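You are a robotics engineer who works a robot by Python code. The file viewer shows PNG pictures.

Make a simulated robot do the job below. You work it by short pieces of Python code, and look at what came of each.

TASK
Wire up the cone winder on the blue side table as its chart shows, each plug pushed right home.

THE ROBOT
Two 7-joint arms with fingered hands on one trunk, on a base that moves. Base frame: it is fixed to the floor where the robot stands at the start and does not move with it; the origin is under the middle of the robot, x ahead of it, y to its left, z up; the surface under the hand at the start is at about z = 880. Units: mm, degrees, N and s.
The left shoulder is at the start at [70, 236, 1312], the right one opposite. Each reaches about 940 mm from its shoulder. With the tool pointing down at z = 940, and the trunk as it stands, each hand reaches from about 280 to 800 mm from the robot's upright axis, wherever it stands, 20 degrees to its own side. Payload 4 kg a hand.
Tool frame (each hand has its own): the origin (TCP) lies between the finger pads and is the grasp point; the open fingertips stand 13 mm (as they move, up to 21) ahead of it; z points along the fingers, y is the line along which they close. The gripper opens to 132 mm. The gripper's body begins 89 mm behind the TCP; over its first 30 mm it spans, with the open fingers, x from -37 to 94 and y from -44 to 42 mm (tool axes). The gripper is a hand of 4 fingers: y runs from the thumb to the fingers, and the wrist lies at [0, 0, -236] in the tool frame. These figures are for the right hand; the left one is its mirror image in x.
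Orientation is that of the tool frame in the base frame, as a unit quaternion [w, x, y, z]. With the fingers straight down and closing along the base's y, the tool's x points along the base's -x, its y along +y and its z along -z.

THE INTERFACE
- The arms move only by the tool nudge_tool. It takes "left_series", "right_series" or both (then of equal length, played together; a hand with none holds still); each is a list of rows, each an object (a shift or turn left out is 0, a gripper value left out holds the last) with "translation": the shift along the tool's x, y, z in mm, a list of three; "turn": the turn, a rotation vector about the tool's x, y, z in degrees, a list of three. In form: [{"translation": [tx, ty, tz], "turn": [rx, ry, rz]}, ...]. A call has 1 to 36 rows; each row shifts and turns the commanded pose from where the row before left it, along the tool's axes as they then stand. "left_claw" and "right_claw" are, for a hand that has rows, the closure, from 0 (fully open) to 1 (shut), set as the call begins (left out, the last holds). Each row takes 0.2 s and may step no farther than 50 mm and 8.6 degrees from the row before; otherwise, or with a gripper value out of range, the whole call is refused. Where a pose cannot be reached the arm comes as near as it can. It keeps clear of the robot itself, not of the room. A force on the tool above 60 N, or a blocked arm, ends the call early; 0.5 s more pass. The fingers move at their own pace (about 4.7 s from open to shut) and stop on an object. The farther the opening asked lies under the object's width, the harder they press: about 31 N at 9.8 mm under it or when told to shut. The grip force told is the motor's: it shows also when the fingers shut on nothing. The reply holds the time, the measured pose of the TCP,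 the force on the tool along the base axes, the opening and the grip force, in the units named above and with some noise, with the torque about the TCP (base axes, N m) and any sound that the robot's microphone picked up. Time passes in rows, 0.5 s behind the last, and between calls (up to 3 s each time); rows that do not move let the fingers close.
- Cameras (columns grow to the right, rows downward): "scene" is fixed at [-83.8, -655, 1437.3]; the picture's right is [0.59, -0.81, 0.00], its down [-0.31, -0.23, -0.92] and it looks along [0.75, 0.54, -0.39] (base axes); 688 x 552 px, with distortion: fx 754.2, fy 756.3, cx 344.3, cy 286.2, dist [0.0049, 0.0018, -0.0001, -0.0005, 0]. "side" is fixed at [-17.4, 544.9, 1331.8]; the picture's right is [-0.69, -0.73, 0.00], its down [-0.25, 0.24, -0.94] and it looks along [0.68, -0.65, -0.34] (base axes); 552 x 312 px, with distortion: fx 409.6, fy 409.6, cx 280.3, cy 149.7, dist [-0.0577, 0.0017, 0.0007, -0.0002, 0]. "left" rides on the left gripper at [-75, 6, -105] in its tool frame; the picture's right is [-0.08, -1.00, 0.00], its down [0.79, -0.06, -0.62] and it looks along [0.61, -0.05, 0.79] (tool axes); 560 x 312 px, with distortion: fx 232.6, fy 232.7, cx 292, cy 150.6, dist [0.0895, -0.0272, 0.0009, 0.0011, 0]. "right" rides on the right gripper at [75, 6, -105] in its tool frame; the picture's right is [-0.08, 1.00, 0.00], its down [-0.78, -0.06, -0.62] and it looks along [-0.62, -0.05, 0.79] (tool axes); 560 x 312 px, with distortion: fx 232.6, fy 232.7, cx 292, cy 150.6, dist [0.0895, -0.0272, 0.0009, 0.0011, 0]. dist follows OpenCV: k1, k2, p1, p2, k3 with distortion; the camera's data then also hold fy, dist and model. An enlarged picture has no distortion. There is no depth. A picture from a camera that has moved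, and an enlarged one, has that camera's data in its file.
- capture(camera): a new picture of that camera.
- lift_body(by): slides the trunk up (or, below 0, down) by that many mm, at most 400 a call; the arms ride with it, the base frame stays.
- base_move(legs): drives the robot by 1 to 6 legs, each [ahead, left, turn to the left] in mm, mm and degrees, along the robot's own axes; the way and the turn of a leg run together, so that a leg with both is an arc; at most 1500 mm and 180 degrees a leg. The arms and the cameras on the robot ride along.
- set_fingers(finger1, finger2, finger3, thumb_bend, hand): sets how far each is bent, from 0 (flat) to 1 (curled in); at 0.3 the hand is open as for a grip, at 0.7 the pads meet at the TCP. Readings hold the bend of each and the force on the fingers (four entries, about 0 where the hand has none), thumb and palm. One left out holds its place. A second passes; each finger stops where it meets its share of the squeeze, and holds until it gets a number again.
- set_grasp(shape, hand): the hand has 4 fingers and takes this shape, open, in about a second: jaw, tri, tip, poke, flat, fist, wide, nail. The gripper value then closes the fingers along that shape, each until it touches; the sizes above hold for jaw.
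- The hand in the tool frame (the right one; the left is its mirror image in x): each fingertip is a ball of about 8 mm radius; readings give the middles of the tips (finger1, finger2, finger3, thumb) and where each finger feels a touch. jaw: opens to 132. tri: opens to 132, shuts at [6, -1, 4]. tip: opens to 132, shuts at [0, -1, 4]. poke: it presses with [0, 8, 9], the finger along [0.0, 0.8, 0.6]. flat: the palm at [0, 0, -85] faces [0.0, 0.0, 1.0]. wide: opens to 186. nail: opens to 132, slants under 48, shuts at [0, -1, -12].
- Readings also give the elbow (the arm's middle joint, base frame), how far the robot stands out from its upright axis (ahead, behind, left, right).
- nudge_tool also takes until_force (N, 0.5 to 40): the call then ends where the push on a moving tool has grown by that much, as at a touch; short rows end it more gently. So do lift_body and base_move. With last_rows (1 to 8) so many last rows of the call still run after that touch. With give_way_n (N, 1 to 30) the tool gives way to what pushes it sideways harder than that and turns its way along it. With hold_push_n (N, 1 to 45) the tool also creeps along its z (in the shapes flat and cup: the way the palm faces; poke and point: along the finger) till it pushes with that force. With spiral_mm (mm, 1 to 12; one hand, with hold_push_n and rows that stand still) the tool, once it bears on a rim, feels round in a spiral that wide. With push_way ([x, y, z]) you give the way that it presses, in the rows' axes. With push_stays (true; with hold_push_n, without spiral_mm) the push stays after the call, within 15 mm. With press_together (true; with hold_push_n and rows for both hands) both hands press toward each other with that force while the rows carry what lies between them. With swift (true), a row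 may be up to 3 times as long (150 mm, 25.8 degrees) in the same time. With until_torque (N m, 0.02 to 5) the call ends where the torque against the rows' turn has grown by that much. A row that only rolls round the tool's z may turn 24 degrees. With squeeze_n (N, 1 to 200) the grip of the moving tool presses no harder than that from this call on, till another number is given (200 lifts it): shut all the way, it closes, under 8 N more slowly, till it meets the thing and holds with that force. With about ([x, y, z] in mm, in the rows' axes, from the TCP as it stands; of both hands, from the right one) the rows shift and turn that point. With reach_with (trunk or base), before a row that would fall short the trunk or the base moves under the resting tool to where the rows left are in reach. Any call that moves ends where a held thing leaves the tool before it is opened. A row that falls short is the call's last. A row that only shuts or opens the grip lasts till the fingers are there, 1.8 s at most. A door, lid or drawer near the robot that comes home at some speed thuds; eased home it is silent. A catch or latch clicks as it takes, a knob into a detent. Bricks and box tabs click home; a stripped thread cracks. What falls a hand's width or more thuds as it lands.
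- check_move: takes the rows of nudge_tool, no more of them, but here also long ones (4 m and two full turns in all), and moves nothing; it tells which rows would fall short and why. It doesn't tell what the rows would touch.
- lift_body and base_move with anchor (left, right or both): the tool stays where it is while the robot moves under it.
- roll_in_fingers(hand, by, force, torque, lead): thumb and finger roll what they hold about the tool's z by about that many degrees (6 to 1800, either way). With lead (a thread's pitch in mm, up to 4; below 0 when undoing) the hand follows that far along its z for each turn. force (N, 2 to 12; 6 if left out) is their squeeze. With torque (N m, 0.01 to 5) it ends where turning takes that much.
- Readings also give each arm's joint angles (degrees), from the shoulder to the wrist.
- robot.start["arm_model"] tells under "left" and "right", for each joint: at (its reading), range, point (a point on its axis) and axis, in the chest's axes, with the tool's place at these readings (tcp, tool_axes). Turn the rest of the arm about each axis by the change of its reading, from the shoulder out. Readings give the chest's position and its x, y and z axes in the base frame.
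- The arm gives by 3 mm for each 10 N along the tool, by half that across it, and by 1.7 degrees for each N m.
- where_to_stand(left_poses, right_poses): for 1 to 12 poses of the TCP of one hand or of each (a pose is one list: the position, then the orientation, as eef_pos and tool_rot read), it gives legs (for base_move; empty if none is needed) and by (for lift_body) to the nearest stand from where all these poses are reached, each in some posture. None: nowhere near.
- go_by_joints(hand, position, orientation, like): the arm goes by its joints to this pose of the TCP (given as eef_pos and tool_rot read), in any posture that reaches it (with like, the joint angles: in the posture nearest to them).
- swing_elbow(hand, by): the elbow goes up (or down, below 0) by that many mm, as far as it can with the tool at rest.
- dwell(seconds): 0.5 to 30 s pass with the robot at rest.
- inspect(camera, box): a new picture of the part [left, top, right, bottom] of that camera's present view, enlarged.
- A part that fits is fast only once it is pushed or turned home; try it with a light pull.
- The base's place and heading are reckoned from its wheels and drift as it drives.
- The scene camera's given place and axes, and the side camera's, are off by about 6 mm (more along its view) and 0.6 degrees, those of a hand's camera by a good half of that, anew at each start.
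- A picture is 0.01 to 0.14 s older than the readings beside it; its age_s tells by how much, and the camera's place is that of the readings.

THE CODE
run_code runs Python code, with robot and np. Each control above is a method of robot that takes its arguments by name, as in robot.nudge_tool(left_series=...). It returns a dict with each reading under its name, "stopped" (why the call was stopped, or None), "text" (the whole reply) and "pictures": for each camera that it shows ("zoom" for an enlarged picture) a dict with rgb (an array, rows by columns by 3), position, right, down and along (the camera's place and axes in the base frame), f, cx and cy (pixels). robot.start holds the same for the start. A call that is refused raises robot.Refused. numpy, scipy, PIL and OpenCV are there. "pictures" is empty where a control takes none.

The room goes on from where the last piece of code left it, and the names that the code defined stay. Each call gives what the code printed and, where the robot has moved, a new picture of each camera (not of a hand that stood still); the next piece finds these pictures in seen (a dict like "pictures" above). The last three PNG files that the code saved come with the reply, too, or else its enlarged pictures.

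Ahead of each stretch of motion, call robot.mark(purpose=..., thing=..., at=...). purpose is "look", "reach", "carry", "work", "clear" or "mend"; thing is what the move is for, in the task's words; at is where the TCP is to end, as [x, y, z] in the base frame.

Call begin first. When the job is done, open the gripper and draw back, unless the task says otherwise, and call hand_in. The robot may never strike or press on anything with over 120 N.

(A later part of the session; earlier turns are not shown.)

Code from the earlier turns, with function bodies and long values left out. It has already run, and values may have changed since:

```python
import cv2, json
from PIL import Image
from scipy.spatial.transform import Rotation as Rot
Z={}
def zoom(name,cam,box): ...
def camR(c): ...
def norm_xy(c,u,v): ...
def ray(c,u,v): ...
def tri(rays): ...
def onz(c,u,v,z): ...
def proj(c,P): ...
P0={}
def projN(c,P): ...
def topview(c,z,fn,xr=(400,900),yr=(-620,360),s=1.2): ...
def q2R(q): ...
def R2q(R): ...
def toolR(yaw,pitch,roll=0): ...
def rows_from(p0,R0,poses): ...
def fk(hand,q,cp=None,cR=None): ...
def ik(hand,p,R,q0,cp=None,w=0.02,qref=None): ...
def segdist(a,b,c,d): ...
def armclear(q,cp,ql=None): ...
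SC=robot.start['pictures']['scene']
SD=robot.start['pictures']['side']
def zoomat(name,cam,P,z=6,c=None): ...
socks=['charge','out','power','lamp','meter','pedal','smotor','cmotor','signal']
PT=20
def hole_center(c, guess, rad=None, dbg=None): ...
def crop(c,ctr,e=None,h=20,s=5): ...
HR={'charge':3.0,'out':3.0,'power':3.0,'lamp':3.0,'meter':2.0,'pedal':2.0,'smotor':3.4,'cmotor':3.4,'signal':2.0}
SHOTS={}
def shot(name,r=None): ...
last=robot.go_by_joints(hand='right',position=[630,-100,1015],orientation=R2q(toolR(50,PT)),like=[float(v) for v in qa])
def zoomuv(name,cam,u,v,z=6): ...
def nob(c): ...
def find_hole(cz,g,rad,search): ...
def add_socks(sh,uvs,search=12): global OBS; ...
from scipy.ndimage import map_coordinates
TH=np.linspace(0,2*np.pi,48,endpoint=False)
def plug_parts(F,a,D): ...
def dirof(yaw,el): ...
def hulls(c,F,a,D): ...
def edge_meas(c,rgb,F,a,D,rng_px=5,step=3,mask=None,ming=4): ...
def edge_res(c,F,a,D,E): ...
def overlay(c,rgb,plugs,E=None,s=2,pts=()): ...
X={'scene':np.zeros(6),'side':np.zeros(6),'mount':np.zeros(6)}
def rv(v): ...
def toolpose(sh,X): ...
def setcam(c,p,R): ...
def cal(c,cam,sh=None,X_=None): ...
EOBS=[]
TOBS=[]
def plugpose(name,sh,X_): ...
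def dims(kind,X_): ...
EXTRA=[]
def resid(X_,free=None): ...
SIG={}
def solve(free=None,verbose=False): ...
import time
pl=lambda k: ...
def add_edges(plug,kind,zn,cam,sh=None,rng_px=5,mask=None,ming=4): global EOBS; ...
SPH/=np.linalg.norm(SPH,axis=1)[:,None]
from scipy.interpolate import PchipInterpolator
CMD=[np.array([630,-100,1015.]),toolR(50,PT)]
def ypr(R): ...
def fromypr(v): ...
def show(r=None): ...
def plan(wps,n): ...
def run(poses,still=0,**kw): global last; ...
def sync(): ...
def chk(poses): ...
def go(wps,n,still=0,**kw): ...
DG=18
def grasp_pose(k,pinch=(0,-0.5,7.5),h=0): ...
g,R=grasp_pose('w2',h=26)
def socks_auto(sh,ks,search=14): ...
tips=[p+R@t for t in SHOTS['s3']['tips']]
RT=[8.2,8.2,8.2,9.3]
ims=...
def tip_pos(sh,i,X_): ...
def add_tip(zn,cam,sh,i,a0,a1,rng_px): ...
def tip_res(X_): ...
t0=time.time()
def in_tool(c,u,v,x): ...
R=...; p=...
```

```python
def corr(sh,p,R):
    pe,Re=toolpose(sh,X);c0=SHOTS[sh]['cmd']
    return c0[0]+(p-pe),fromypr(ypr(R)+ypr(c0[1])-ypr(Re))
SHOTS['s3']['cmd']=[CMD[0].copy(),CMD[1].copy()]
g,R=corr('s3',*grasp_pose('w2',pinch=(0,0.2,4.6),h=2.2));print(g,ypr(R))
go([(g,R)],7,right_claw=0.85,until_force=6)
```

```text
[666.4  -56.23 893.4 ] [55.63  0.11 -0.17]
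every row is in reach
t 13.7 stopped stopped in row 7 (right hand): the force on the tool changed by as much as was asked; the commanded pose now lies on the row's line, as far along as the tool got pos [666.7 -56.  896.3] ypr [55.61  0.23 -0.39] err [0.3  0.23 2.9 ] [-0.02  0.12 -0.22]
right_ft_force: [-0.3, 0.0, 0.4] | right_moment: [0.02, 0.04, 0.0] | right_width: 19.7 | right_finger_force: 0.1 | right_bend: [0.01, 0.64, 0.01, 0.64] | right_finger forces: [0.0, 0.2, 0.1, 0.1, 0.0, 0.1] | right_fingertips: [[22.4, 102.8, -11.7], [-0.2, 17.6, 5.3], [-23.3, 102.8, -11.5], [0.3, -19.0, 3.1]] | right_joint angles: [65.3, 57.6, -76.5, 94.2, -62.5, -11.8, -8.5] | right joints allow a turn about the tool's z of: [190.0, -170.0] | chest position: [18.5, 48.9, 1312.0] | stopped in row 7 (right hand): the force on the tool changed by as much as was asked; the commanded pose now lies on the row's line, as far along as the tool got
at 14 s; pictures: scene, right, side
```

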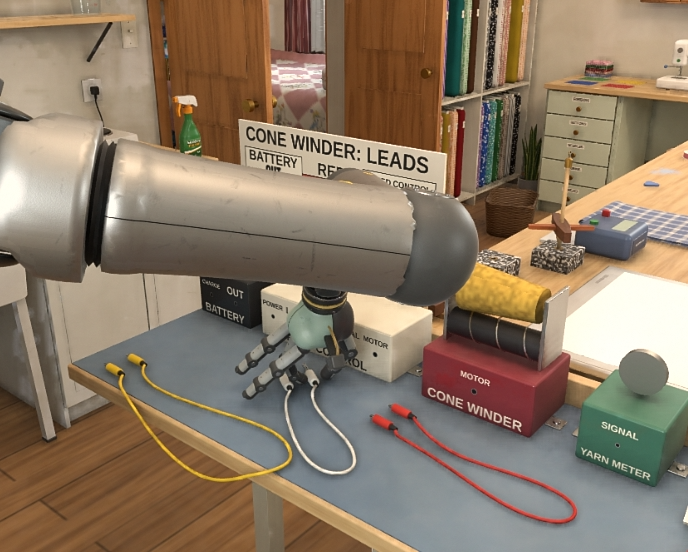

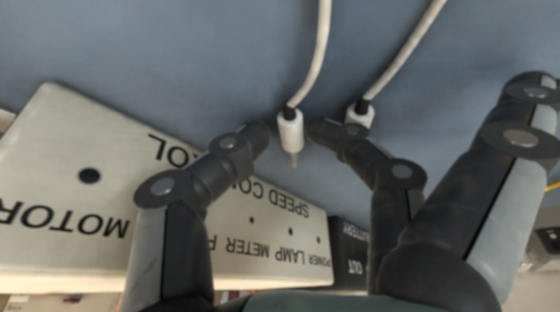

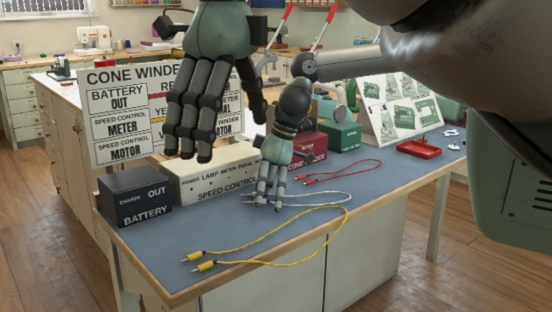

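```python
def newshot(sh,ks,search=25):
    shot(sh);X['T_'+sh]=np.zeros(6);SHOTS[sh]['cmd']=[CMD[0].copy(),CMD[1].copy()]
    if ks: socks_auto(sh,ks,search);solve(['T_'+sh],verbose=True)
    p,R=toolpose(sh,X);print('est',p,ypr(R))
def tipballs(sh): return [tip_pos(sh,i,X)+X['RT'][int(i==3)]*SPH for i in range(4)]
newshot('s4',['smotor','meter','lamp','power'])
zoomuv('s4_a','right',305,130,3.5);zoomat('s4_sc','scene',[655,-45,890]);zoomat('s4_sd','side',[655,-45,890])
Image.fromarray(overlay(cal(Z['s4_a'],'right','s4'),Z['s4_a']['rgb'],[pl('w1'),pl('w2')],s=2,pts=tipballs('s4'))).save('a.png')
Image.fromarray(overlay(cal(Z['s4_sc'],'scene'),Z['s4_sc']['rgb'],[pl('w1'),pl('w2')],s=1.5,pts=tipballs('s4'))).save('b.png')
Image.fromarray(overlay(cal(Z['s4_sd'],'side'),Z['s4_sd']['rgb'],[pl('w1'),pl('w2')],s=2,pts=tipballs('s4'))).save('c.png')
print([tip_pos('s4',i,X) for i in range(4)])
```

```text
s4 cam in tool [  73.97    6.88 -104.04] [-28.9  -31.18  90.67]
smotor [291.65 165.95] [7.12 9.26] [ 601.1 -138.8  968.3]
meter [286.22 164.35] [3.12 4.53] [ 601.1 -138.8  968.3]
lamp [282.73 160.94] [3.62 6.69] [ 601.1 -138.8  968.3]
power [282.45 160.6 ] [3.17 6.76] [ 601.1 -138.8  968.3]
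T_s4 [-0.1  -1.08 -0.32  0.05  0.01 -0.06] +- [0.15 0.04 0.13 0.03 0.1  0.06]
cost 191.5 389
est [666.63 -56.62 895.58] [55.48  0.25 -0.32]
[array([567.4 , -19.47, 898.02]), array([653.19, -45.15, 890.51]), array([591.82,  16.2 , 913.75]), array([682.91, -66.51, 892.78])]
at 14 s; pictures: a.png, b.png, c.png
```

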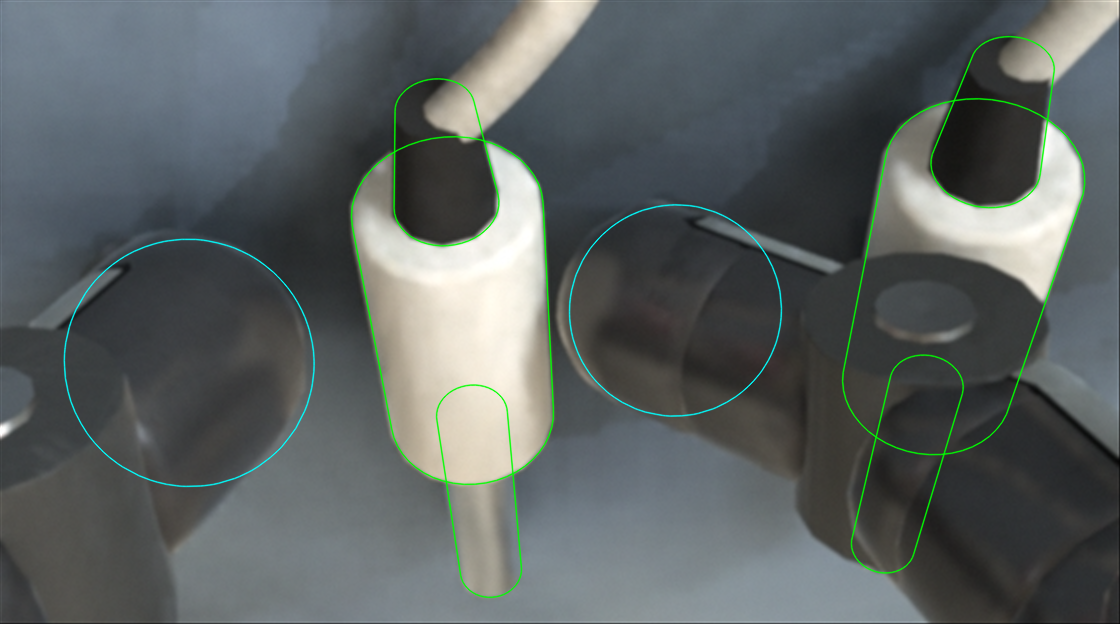

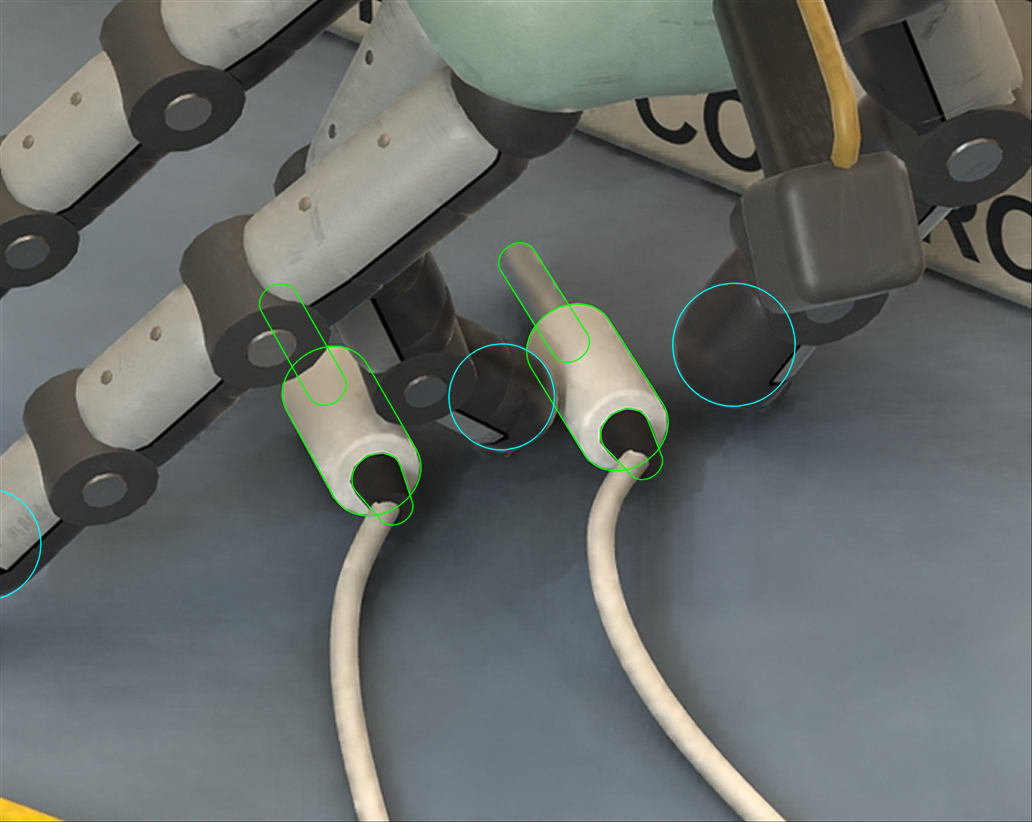

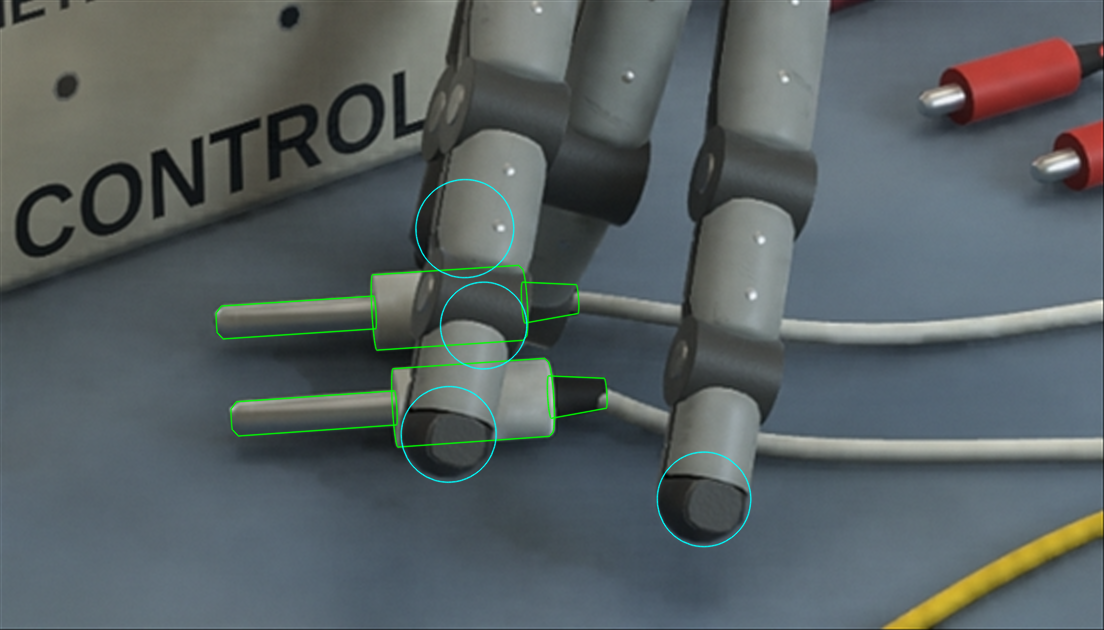

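```python
left=CMD[1][:,1]
run([(CMD[0]+[0,0,-1.0]+0.4*left,CMD[1]),(CMD[0]+[0,0,-1.9]+0.8*left,CMD[1])],still=7,right_claw=1.0,squeeze_n=25)
```

```text
t 15.9 stopped None pos [665.1 -54.4 895. ] ypr [55.56  0.24 -0.12] err [-0.94  1.15  0.61] [-0.06  0.01  0.27]
right_ft_force: [0.0, 0.4, 3.0] | right_mean force: [0.83, -0.53, 3.62] | right_moment: [0.08, 0.2, -0.02] | right_width: 8.5 | right_finger_force: 25.0 | right_bend: [0.2, 0.7, 0.25, 0.67] | right_finger forces: [2.5, 20.7, 0.0, 0.0, 21.2, 0.0] | right_fingertips: [[23.5, 84.2, 1.0], [0.3, 8.9, 3.8], [-23.2, 79.2, 2.7], [0.1, -12.9, 3.7]] | right_touch: [[24.3, 84.2, 7.2], [1.3, 4.9, 6.1], -, [0.9, -8.1, 4.4]] | right_joint angles: [65.3, 57.4, -76.5, 94.0, -62.5, -11.5, -8.4] | right joints allow a turn about the tool's z of: [190.0, -170.0] | chest position: [16.9, 50.0, 1312.6]
at 16 s; pictures: scene, right, side
```

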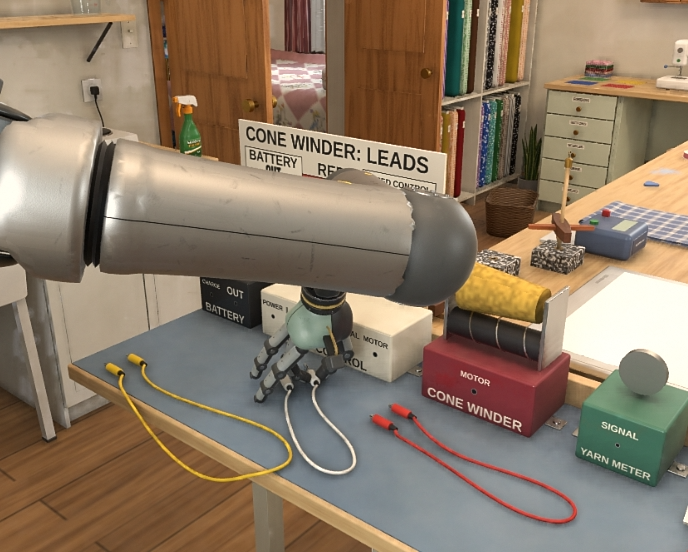

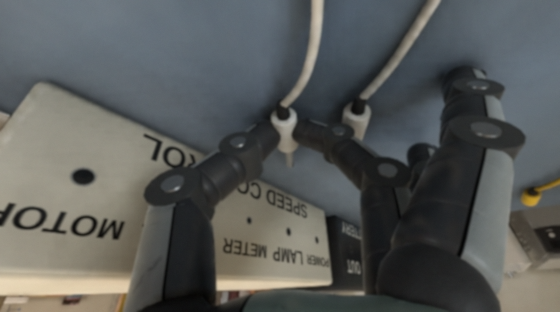

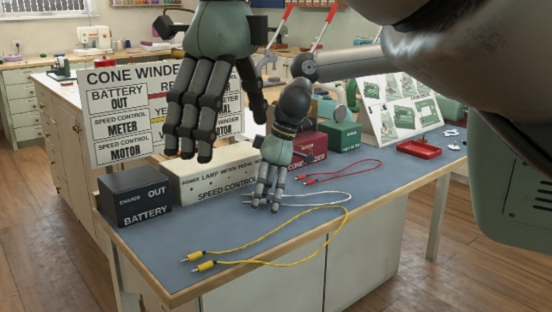

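```python
newshot('s5',['smotor','meter','lamp','power'])
zoomuv('s5_a','right',300,130,3.5);zoomat('s5_sc','scene',[655,-45,890]);zoomat('s5_sd','side',[655,-45,890])
Image.fromarray(overlay(cal(Z['s5_a'],'right','s5'),Z['s5_a']['rgb'],[pl('w1'),pl('w2')],s=2,pts=tipballs('s5'))).save('a.png')
Image.fromarray(overlay(cal(Z['s5_sc'],'scene'),Z['s5_sc']['rgb'],[pl('w1'),pl('w2')],s=1.5,pts=tipballs('s5'))).save('b.png')
Image.fromarray(overlay(cal(Z['s5_sd'],'side'),Z['s5_sd']['rgb'],[pl('w1'),pl('w2')],s=2,pts=tipballs('s5'))).save('c.png')
print([tip_pos('s5',i,X) for i in range(4)])
```

```text
s5 cam in tool [  74.1     4.95 -104.61] [-28.9  -31.18  90.57]
smotor [288.29 152.4 ] [7.13 9.41] [ 601.1 -138.7  967.5]
meter [279.3  154.24] [3.16 4.54] [ 601.1 -138.7  967.5]
lamp [283.11 155.92] [3.65 6.72] [ 601.1 -138.7  967.5]
power [281.74 155.26] [3.22 6.77] [ 601.1 -138.7  967.5]
T_s5 [-0.13 -0.46  0.45  0.03 -0.03 -0.04] +- [0.15 0.05 0.13 0.03 0.1  0.06]
cost 193.9 403
est [665.56 -54.93 895.25] [55.49  0.27 -0.12]
[array([584.16, -24.73, 886.16]), array([658.98, -48.81, 891.67]), array([613.04,   8.5 , 900.52]), array([676.92, -61.19, 891.81])]
at 16 s; pictures: a.png, b.png, c.png
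```

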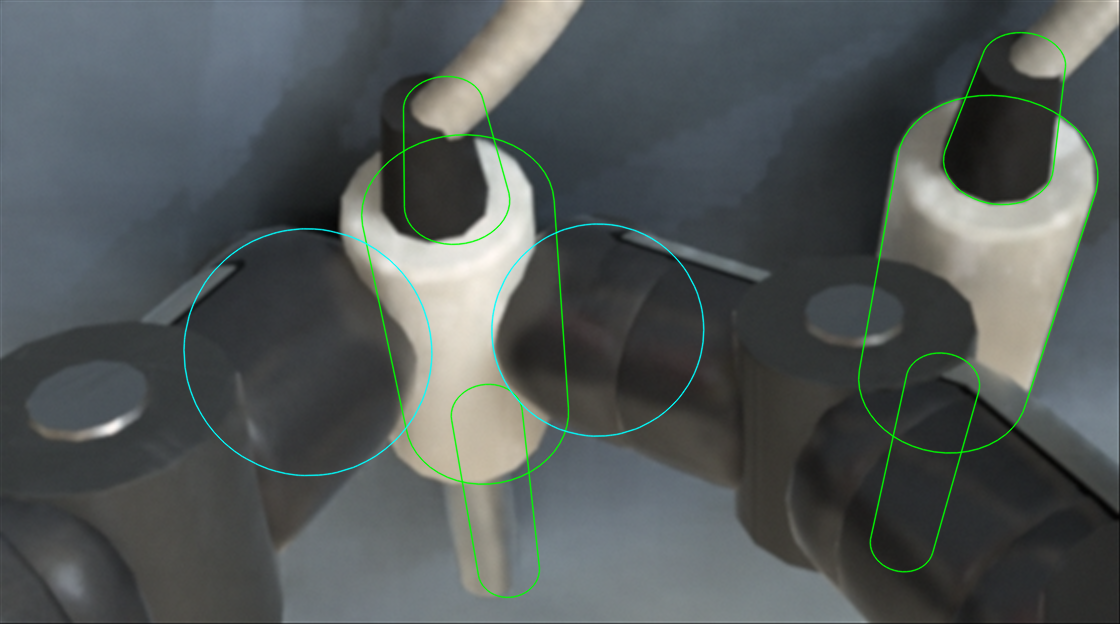

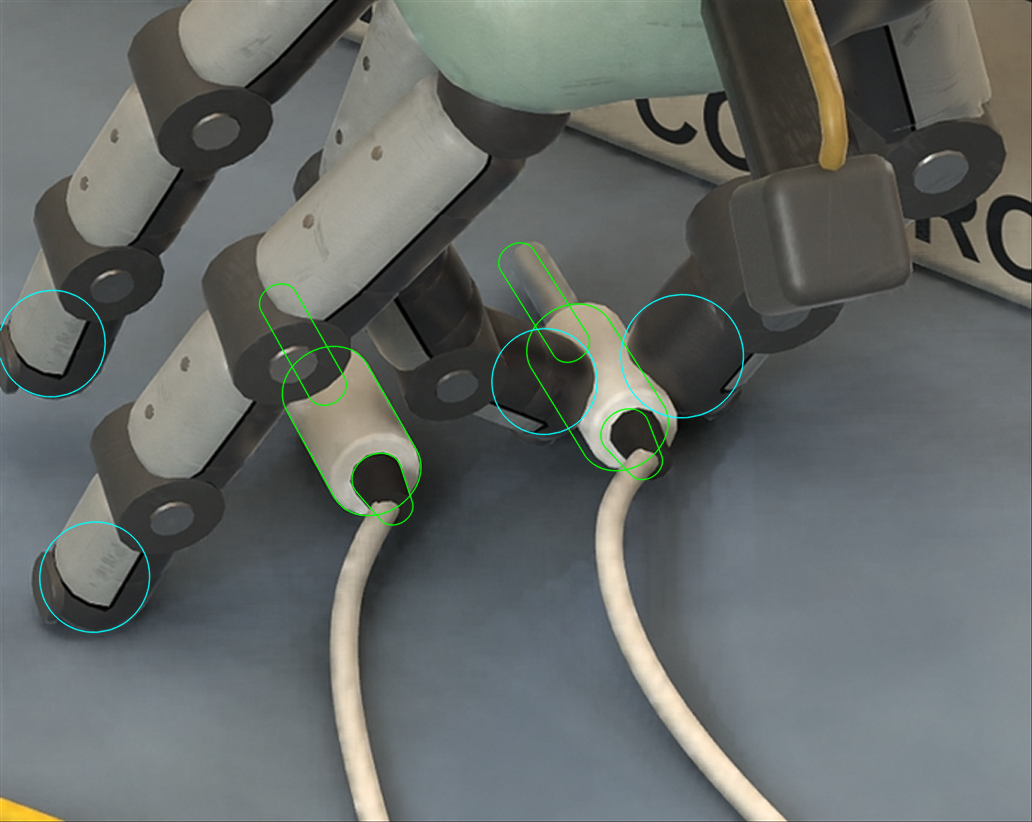

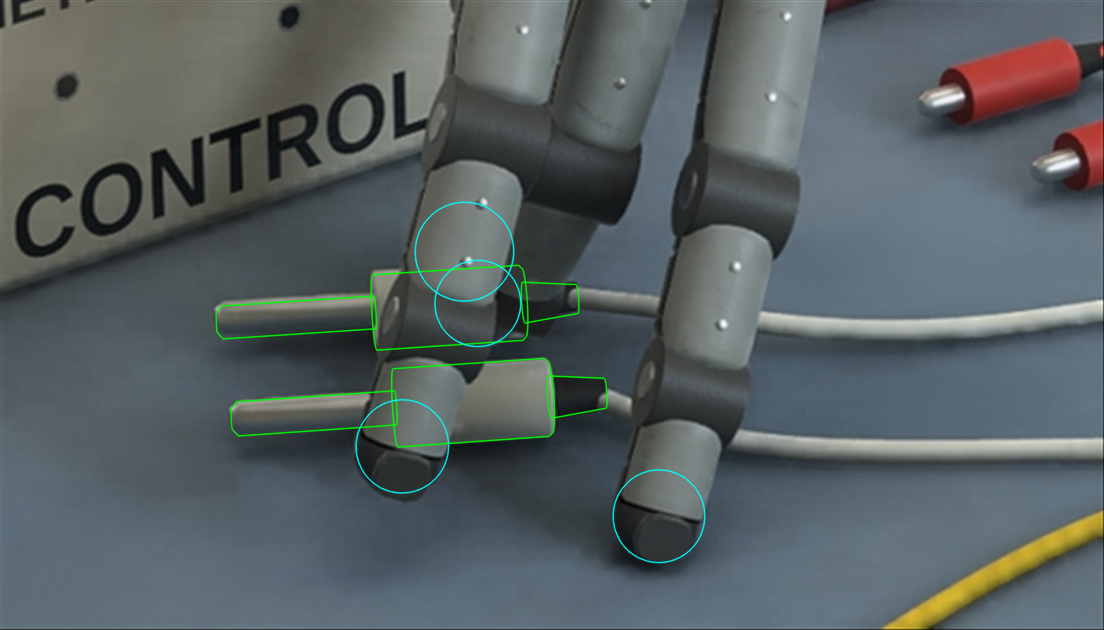

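```python
robot.mark(purpose='carry',thing='white plug to CONE WINDER MOTOR',at=[700,-287,927])
go([(CMD[0]+[-2,-3,30],fromypr(ypr(CMD[1])+[0,0,4]))],6)
newshot('s6',['smotor','meter','lamp','power'])
X['G_w2']=np.array([20,-2,-9,0,0.])
def heldview(name,sh,fixed=True,tag=''):
    kind=name[2];F,a=plugpose(name,sh,X);D=dims(kind,X);mid=F+a*(D['Lp']-38)/2
    uv=projN(cal(SHOTS[sh]['c'],'right',sh),mid-3*a);zoomuv(sh+'_h','right',uv[0],uv[1],3.9)
    if fixed: zoomat(sh+'_sc','scene',mid,c=dict(cal(SC,'scene'),rgb=SC['rgb']));zoomat(sh+'_sd','side',mid,c=dict(cal(SD,'side'),rgb=SD['rgb']))
def heldshow(name,sh,pts=(),which=('h','sc','sd')):
    P=[(*plugpose(name,sh,X),dims(name[2],X))]
    for w in which:
        zn=sh+'_'+w;cam={'sc':'scene','sd':'side'}.get(w,'right')
        E=[o['E'] for o in EOBS if o['plug']==name and o['zn']==zn]
        Image.fromarray(overlay(cal(Z[zn],cam,sh),Z[zn]['rgb'],P,E[0] if E else None,s=1.5 if w=='sc' else 2,pts=pts)).save(w+'.png')
heldview('G_w2','s6');heldshow('G_w2','s6')
```

```text
every row is in reach
t 17.5 stopped None pos [665.6 -58.  923.6] ypr [55.46 -0.23  3.71] err [ 1.56  0.55 -0.79] [-0.15 -0.46  0.1 ]
right_ft_force: [-0.5, 0.7, -0.3] | right_moment: [-0.02, 0.0, -0.03] | right_width: 7.7 | right_finger_force: 11.6 | right_bend: [0.28, 0.69, 0.27, 0.67] | right_finger forces: [0.0, 9.5, 0.0, 0.1, 9.2, 0.0] | right_fingertips: [[22.9, 75.8, 4.3], [0.8, 10.1, 4.7], [-23.0, 77.5, 3.5], [0.7, -13.9, 2.6]] | right_touch: [-, [0.3, 5.6, 6.0], -, [0.9, -7.6, 5.3]] | right_joint angles: [67.8, 58.1, -74.4, 93.2, -67.3, -6.0, -7.2] | right joints allow a turn about the tool's z of: [180.0, -170.0] | chest position: [18.5, 49.3, 1310.8]
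s6 cam in tool [  75.86    7.07 -104.62] [-29.06 -31.28  90.67]
smotor [268.4  149.69] [6.45 9.06] [ 603.1 -144.6  996.7]
meter [271.32 153.88] [2.9  4.42] [ 603.1 -144.6  996.7]
lamp [272.58 151.07] [3.43 6.51] [ 603.1 -144.6  996.7]
power [271.44 151.46] [3.03 6.66] [ 603.1 -144.6  996.7]
T_s6 [-0.77  0.47  0.66  0.11 -0.04  0.05] +- [0.15 0.05 0.15 0.04 0.1  0.06]
cost 200.6 417
est [664.34 -57.62 923.9 ] [55.44 -0.06  3.79]
at 18 s; pictures: scene, right, side, h.png, sc.png, sd.png
```

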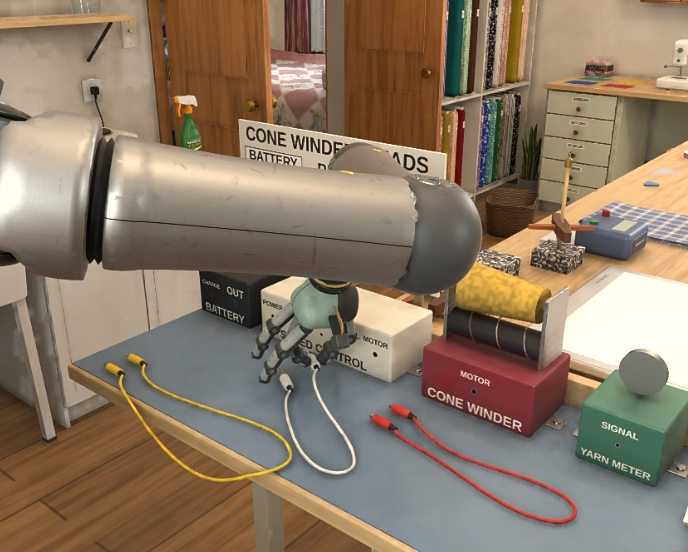

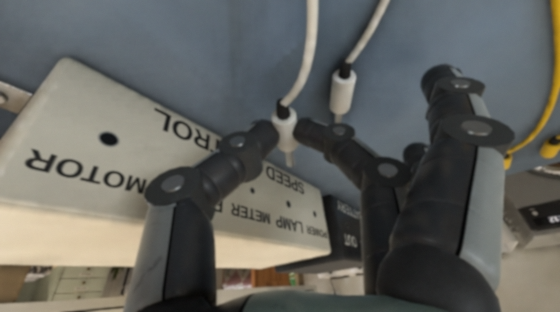

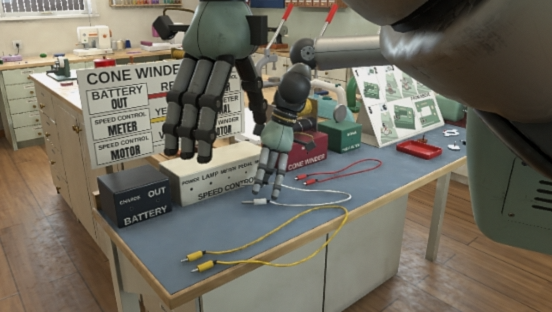

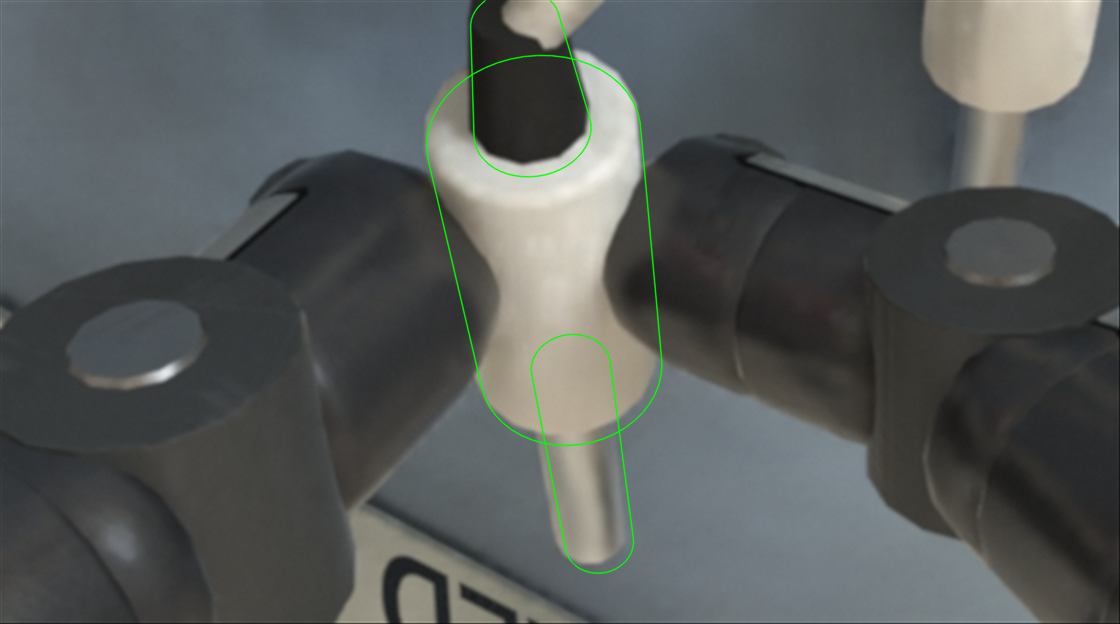

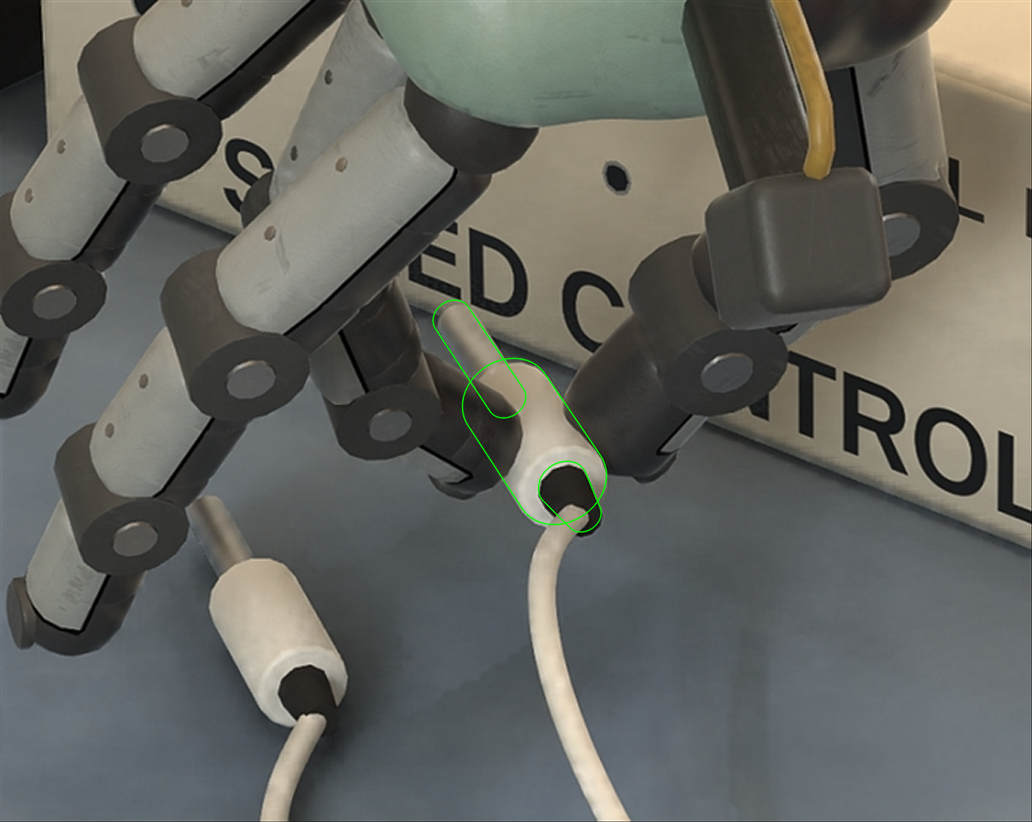

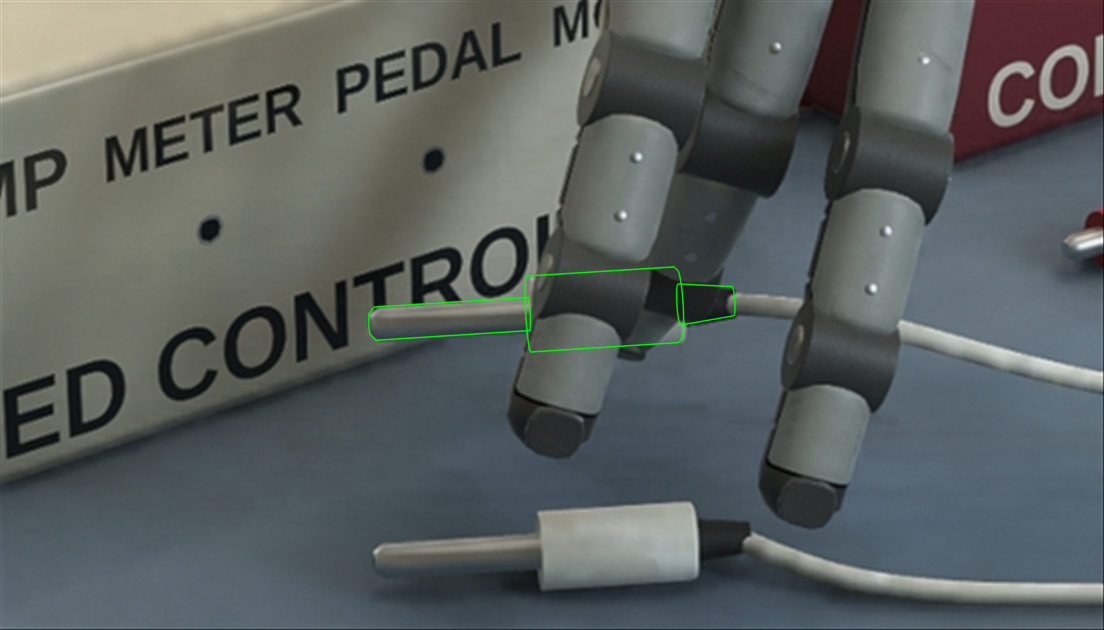

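```python
def tipmask(zn,cam,sh,extra=None,margin=4):
    c=cal(Z[zn],cam,sh);p,R=toolpose(sh,X);Hs=[]
    for i,off in ((1,[0,16,-15]),(3,[0,-10,-20])):
        t=tip_pos(sh,i,X);r=X['RT'][int(i==3)]+0.7
        Hs.append(cv2.convexHull(projN(c,np.vstack([t+r*SPH[:600],t+R@off+(r+3)*SPH[:600]])).astype(np.float32)))
    def m(q,j):
        if extra is not None and extra(q,j): return True
        return any(cv2.pointPolygonTest(h,(float(q[0]),float(q[1])),True)>-margin for h in Hs)
    return m
def heldfit(name,sh,which=('h',),extra={},rngs=(10,5,3)):
    for rg in rngs:
        for w in which:
            zn=sh+'_'+w;cam={'sc':'scene','sd':'side'}.get(w,'right')
            add_edges(name,name[2],zn,cam,sh,rg if cam=='right' else max(3,rg//2),mask=tipmask(zn,cam,sh,extra.get(w)),ming=3)
        solve([name])
    v=X[name];D=dims(name[2],X);print(name,v,'+-',SIG[name],'tip',v[:3]+D['Lp']*dirof(v[3],v[4]))
heldfit('G_w2','s6',('h','sc','sd'),{'sd':lambda q,j:j!=0})
heldshow('G_w2','s6',which=('h',))
cs=cal(Z['sc_c'],'scene');cd=cal(Z['sd_c'],'side')
top=tri([ray(cs,326,164),ray(cd,301,102)])[0];print(top)
print('right plate',tri([ray(cs,338,119),ray(cd,243,88)]),'left plate',tri([ray(cs,75,29),ray(cd,57,138)]))
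print('bat top',tri([ray(cal(Z['sc_b'],'scene'),346,175),ray(cal(Z['sd_b'],'side'),351,33)]))
S=np.array([X['L_'+k] for k in socks[2:7]]);print(np.degrees(np.arctan(np.polyfit(S[:,1],S[:,0],1)[0])))
```

```text
cost 244.8 640
cost 226.2 640
cost 214.7 625
G_w2 [19.5  -2.45 -9.57 -0.65 -0.21] +- [0.18 0.05 0.11 0.11 0.18] tip [48.84 -2.78 -9.68]
[ 719.21 -367.19  957.79]
right plate (array([ 754.88, -357.66,  960.27]), [np.float64(0.3913632200129563), np.float64(0.3913632200126836)]) left plate (array([ 764.05, -218.03,  960.39]), [np.float64(0.12097329213360099), np.float64(0.12097329213333381)])
bat top (array([746.89, 141.13, 962.07]), [np.float64(0.29831269262448235), np.float64(0.29831269262484467)])
3.432075922809221
at 18 s; pictures: h.png
```

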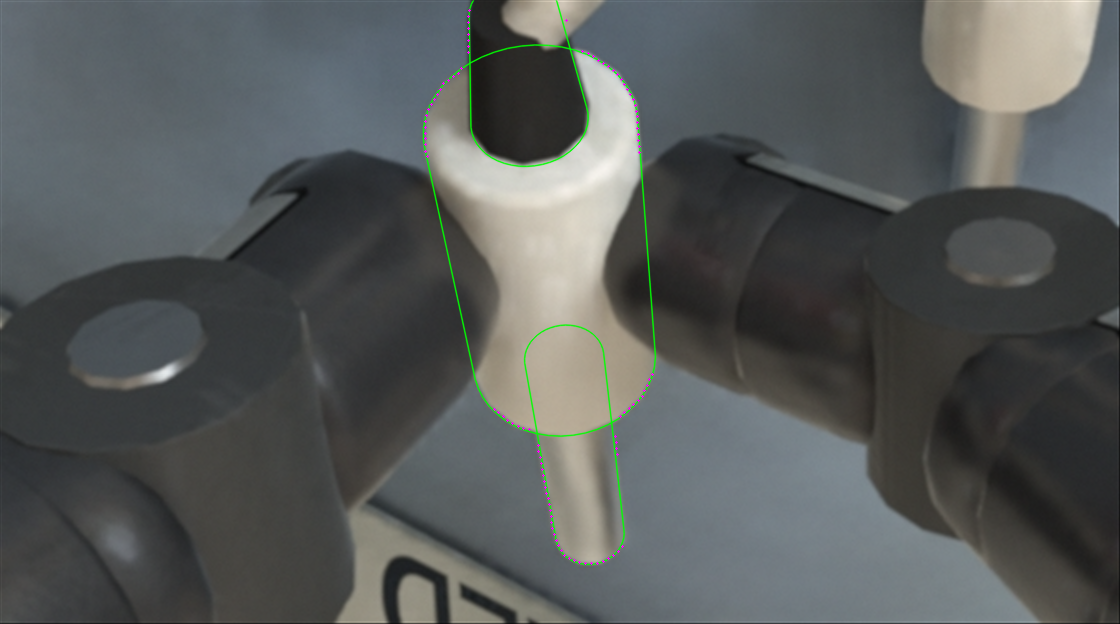

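```python
YAW=-3.43;AX=dirof(YAW,0);LAT=np.cross([0,0,1.],AX)
def ins_pose(name,sock,gap,roll):
    v=X[name];D=dims(name[2],X)
    Bg=Rot.from_euler('ZY',[v[3],-v[4]],degrees=True).as_matrix()
    B=Rot.from_euler('ZYX',[YAW,0,roll],degrees=True).as_matrix()@Bg.T
    F=X['L_'+sock]-AX*(gap+D['Lp'])
    return F-B@v[:3],B@toolR(0,PT).T
RL=35
p,R=ins_pose('G_w2','cmotor',6,RL);print(p,ypr(R))
robot.mark(purpose='carry',thing='white plug to CONE WINDER MOTOR',at=[float(v) for v in p])
go([([650,-95,965],fromypr([42,0,12])),([642,-200,975],fromypr([15,0,26])),(p-AX*18+[0,6,12],fromypr(ypr(R)+[2,0,-1])),(p,R)],18)
```

```text
[ 667.62 -285.27  928.4 ] [ 22.54 -31.28  42.15]
right hand would fall short: row 15, 16, 17, 18 (row 15: joint 3 at its end (1 is at the shoulder); short by 9.0 mm and 2.0 degrees; another posture of the arm reaches the last pose; with reach_with the robot looks for a place from which the rows are in reach)
Traceback (most recent call last):
  File "code29", line 12, in <module>
    go([([650,-95,965],fromypr([42,0,12])),([642,-200,975],fromypr([15,0,26])),(p-AX*18+[0,6,12],fromypr(ypr(R)+[2,0,-1])),(p,R)],18)
    ~~^^^^^^^^^^^^^^^^^^^^^^^^^^^^^^^^^^^^^^^^^^^^^^^^^^^^^^^^^^^^^^^^^^^^^^^^^^^^^^^^^^^^^^^^^^^^^^^^^^^^^^^^^^^^^^^^^^^^^^^^^^^^^^^
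  File "code20", line 32, in go
    assert chk(P)
           ~~~^^^
AssertionError
at 18 s; pictures: scene, side
```

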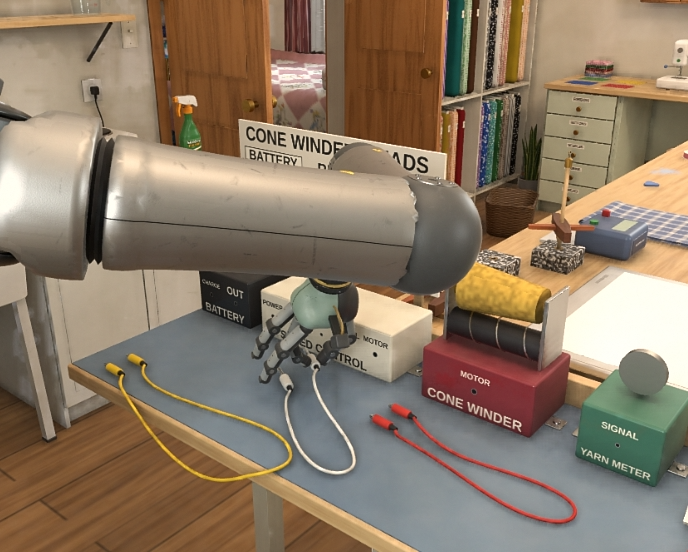

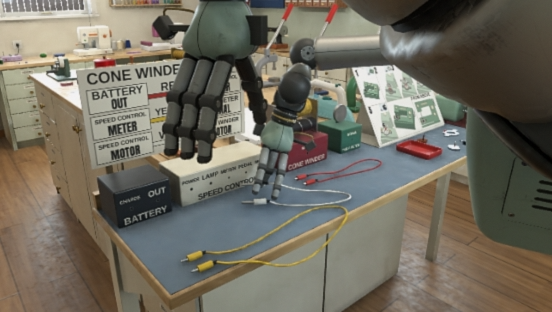

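```python
def ins_pose(name,sock,gap,roll):
    v=X[name];D=dims(name[2],X)
    Bg=Rot.from_euler('ZY',[v[3],-v[4]],degrees=True).as_matrix()
    B=Rot.from_euler('ZYX',[YAW,0,roll],degrees=True).as_matrix()@Bg.T
    F=X['L_'+sock]-AX*(gap+D['Lp']);R=B@toolR(0,PT)
    assert np.abs(ypr(R)-[YAW,0,roll]).max()<15
    return F-B@v[:3],R
p,R=ins_pose('G_w2','cmotor',6,RL);print(p,ypr(R))
robot.mark(purpose='carry',thing='white plug to CONE WINDER MOTOR',at=[float(v) for v in p])
go([([650,-95,965],fromypr([42,0,12])),([642,-200,975],fromypr([15,0,26])),(p-AX*18+[0,6,12],fromypr(ypr(R)+[2,0,-1])),(p,R)],18)
```

```text
[ 667.62 -285.27  928.4 ] [-3.02  0.54 35.  ]
every row is in reach
t 21.4 stopped None pos [ 666.7 -284.8  926.9] ypr [-2.78  0.04 35.13] err [-0.92  0.47 -1.5 ] [ 0.24 -0.5   0.13]
right_ft_force: [-1.0, -0.2, 0.0] | right_moment: [-0.03, 0.01, -0.04] | right_width: 7.6 | right_finger_force: 11.0 | right_bend: [0.27, 0.69, 0.27, 0.67] | right_finger forces: [0.0, 9.3, 0.0, 0.0, 9.2, 0.0] | right_fingertips: [[22.5, 76.7, 4.2], [0.8, 10.1, 4.7], [-23.0, 77.5, 3.5], [0.7, -13.9, 2.6]] | right_touch: [-, [0.6, 4.5, 6.3], -, [0.7, -8.3, 4.9]] | right_joint angles: [46.8, 89.4, -72.1, 90.9, -30.8, 21.4, 34.2] | right joints allow a turn about the tool's z of: [130.0, -200.0] | chest position: [16.7, 47.1, 1310.7]
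at 21 s; pictures: scene, right, side
```

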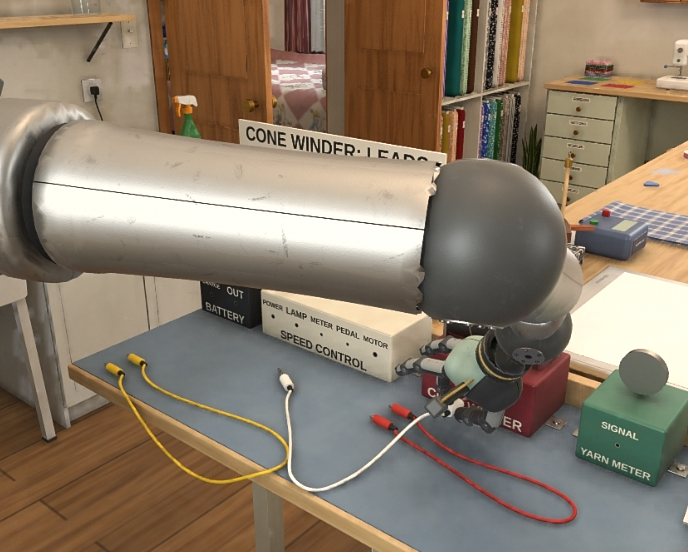

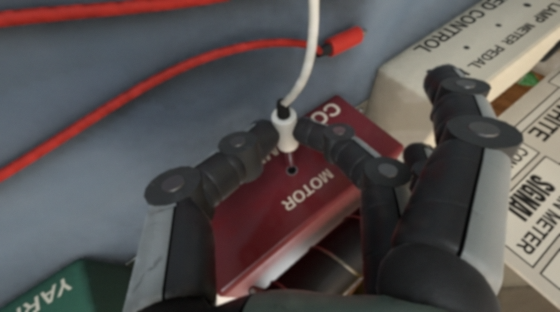

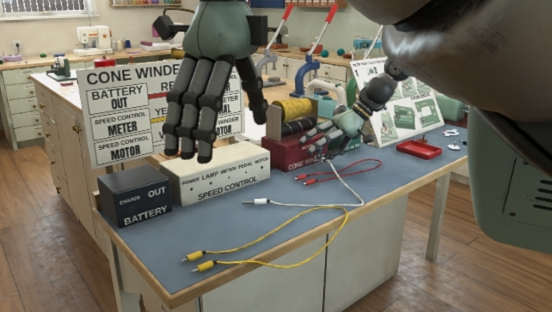

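```python
newshot('s7',['pedal','meter'],25)
X['G_w2b']=X['G_w2'].copy();heldview('G_w2b','s7')
def ring(k,r=None,X_=None):
    X_=X if X_ is None else X_
    r=HR[k]+0.3 if r is None else r
    return X_['L_'+k]+r*(np.cos(TH)[:,None]*LAT+np.sin(TH)[:,None]*np.array([0,0,1.]))
uv=projN(cal(SHOTS['s7']['c'],'right','s7'),X['L_cmotor']);zoomuv('s7_k','right',uv[0],uv[1]-8)
heldshow('G_w2b','s7',[ring('cmotor')],('h','k','sd'))
```

```text
s7 cam in tool [  75.59    5.06 -104.75] [-28.94 -31.3   90.53]
pedal [279.64 153.1 ] [2.66 4.82] [ 558.1 -317.2  989.1]
meter [278.66 150.85] [2.5  4.95] [ 558.1 -317.2  989.1]
T_s7 [ 0.25  0.22  0.72  0.06 -0.03 -0.07] +- [0.38 0.37 0.3  0.07 0.1  0.06]
cost 204.7 427
est [ 666.66 -284.79  927.08] [-2.9   0.08 35.16]
at 21 s; pictures: h.png, k.png, sd.png
```

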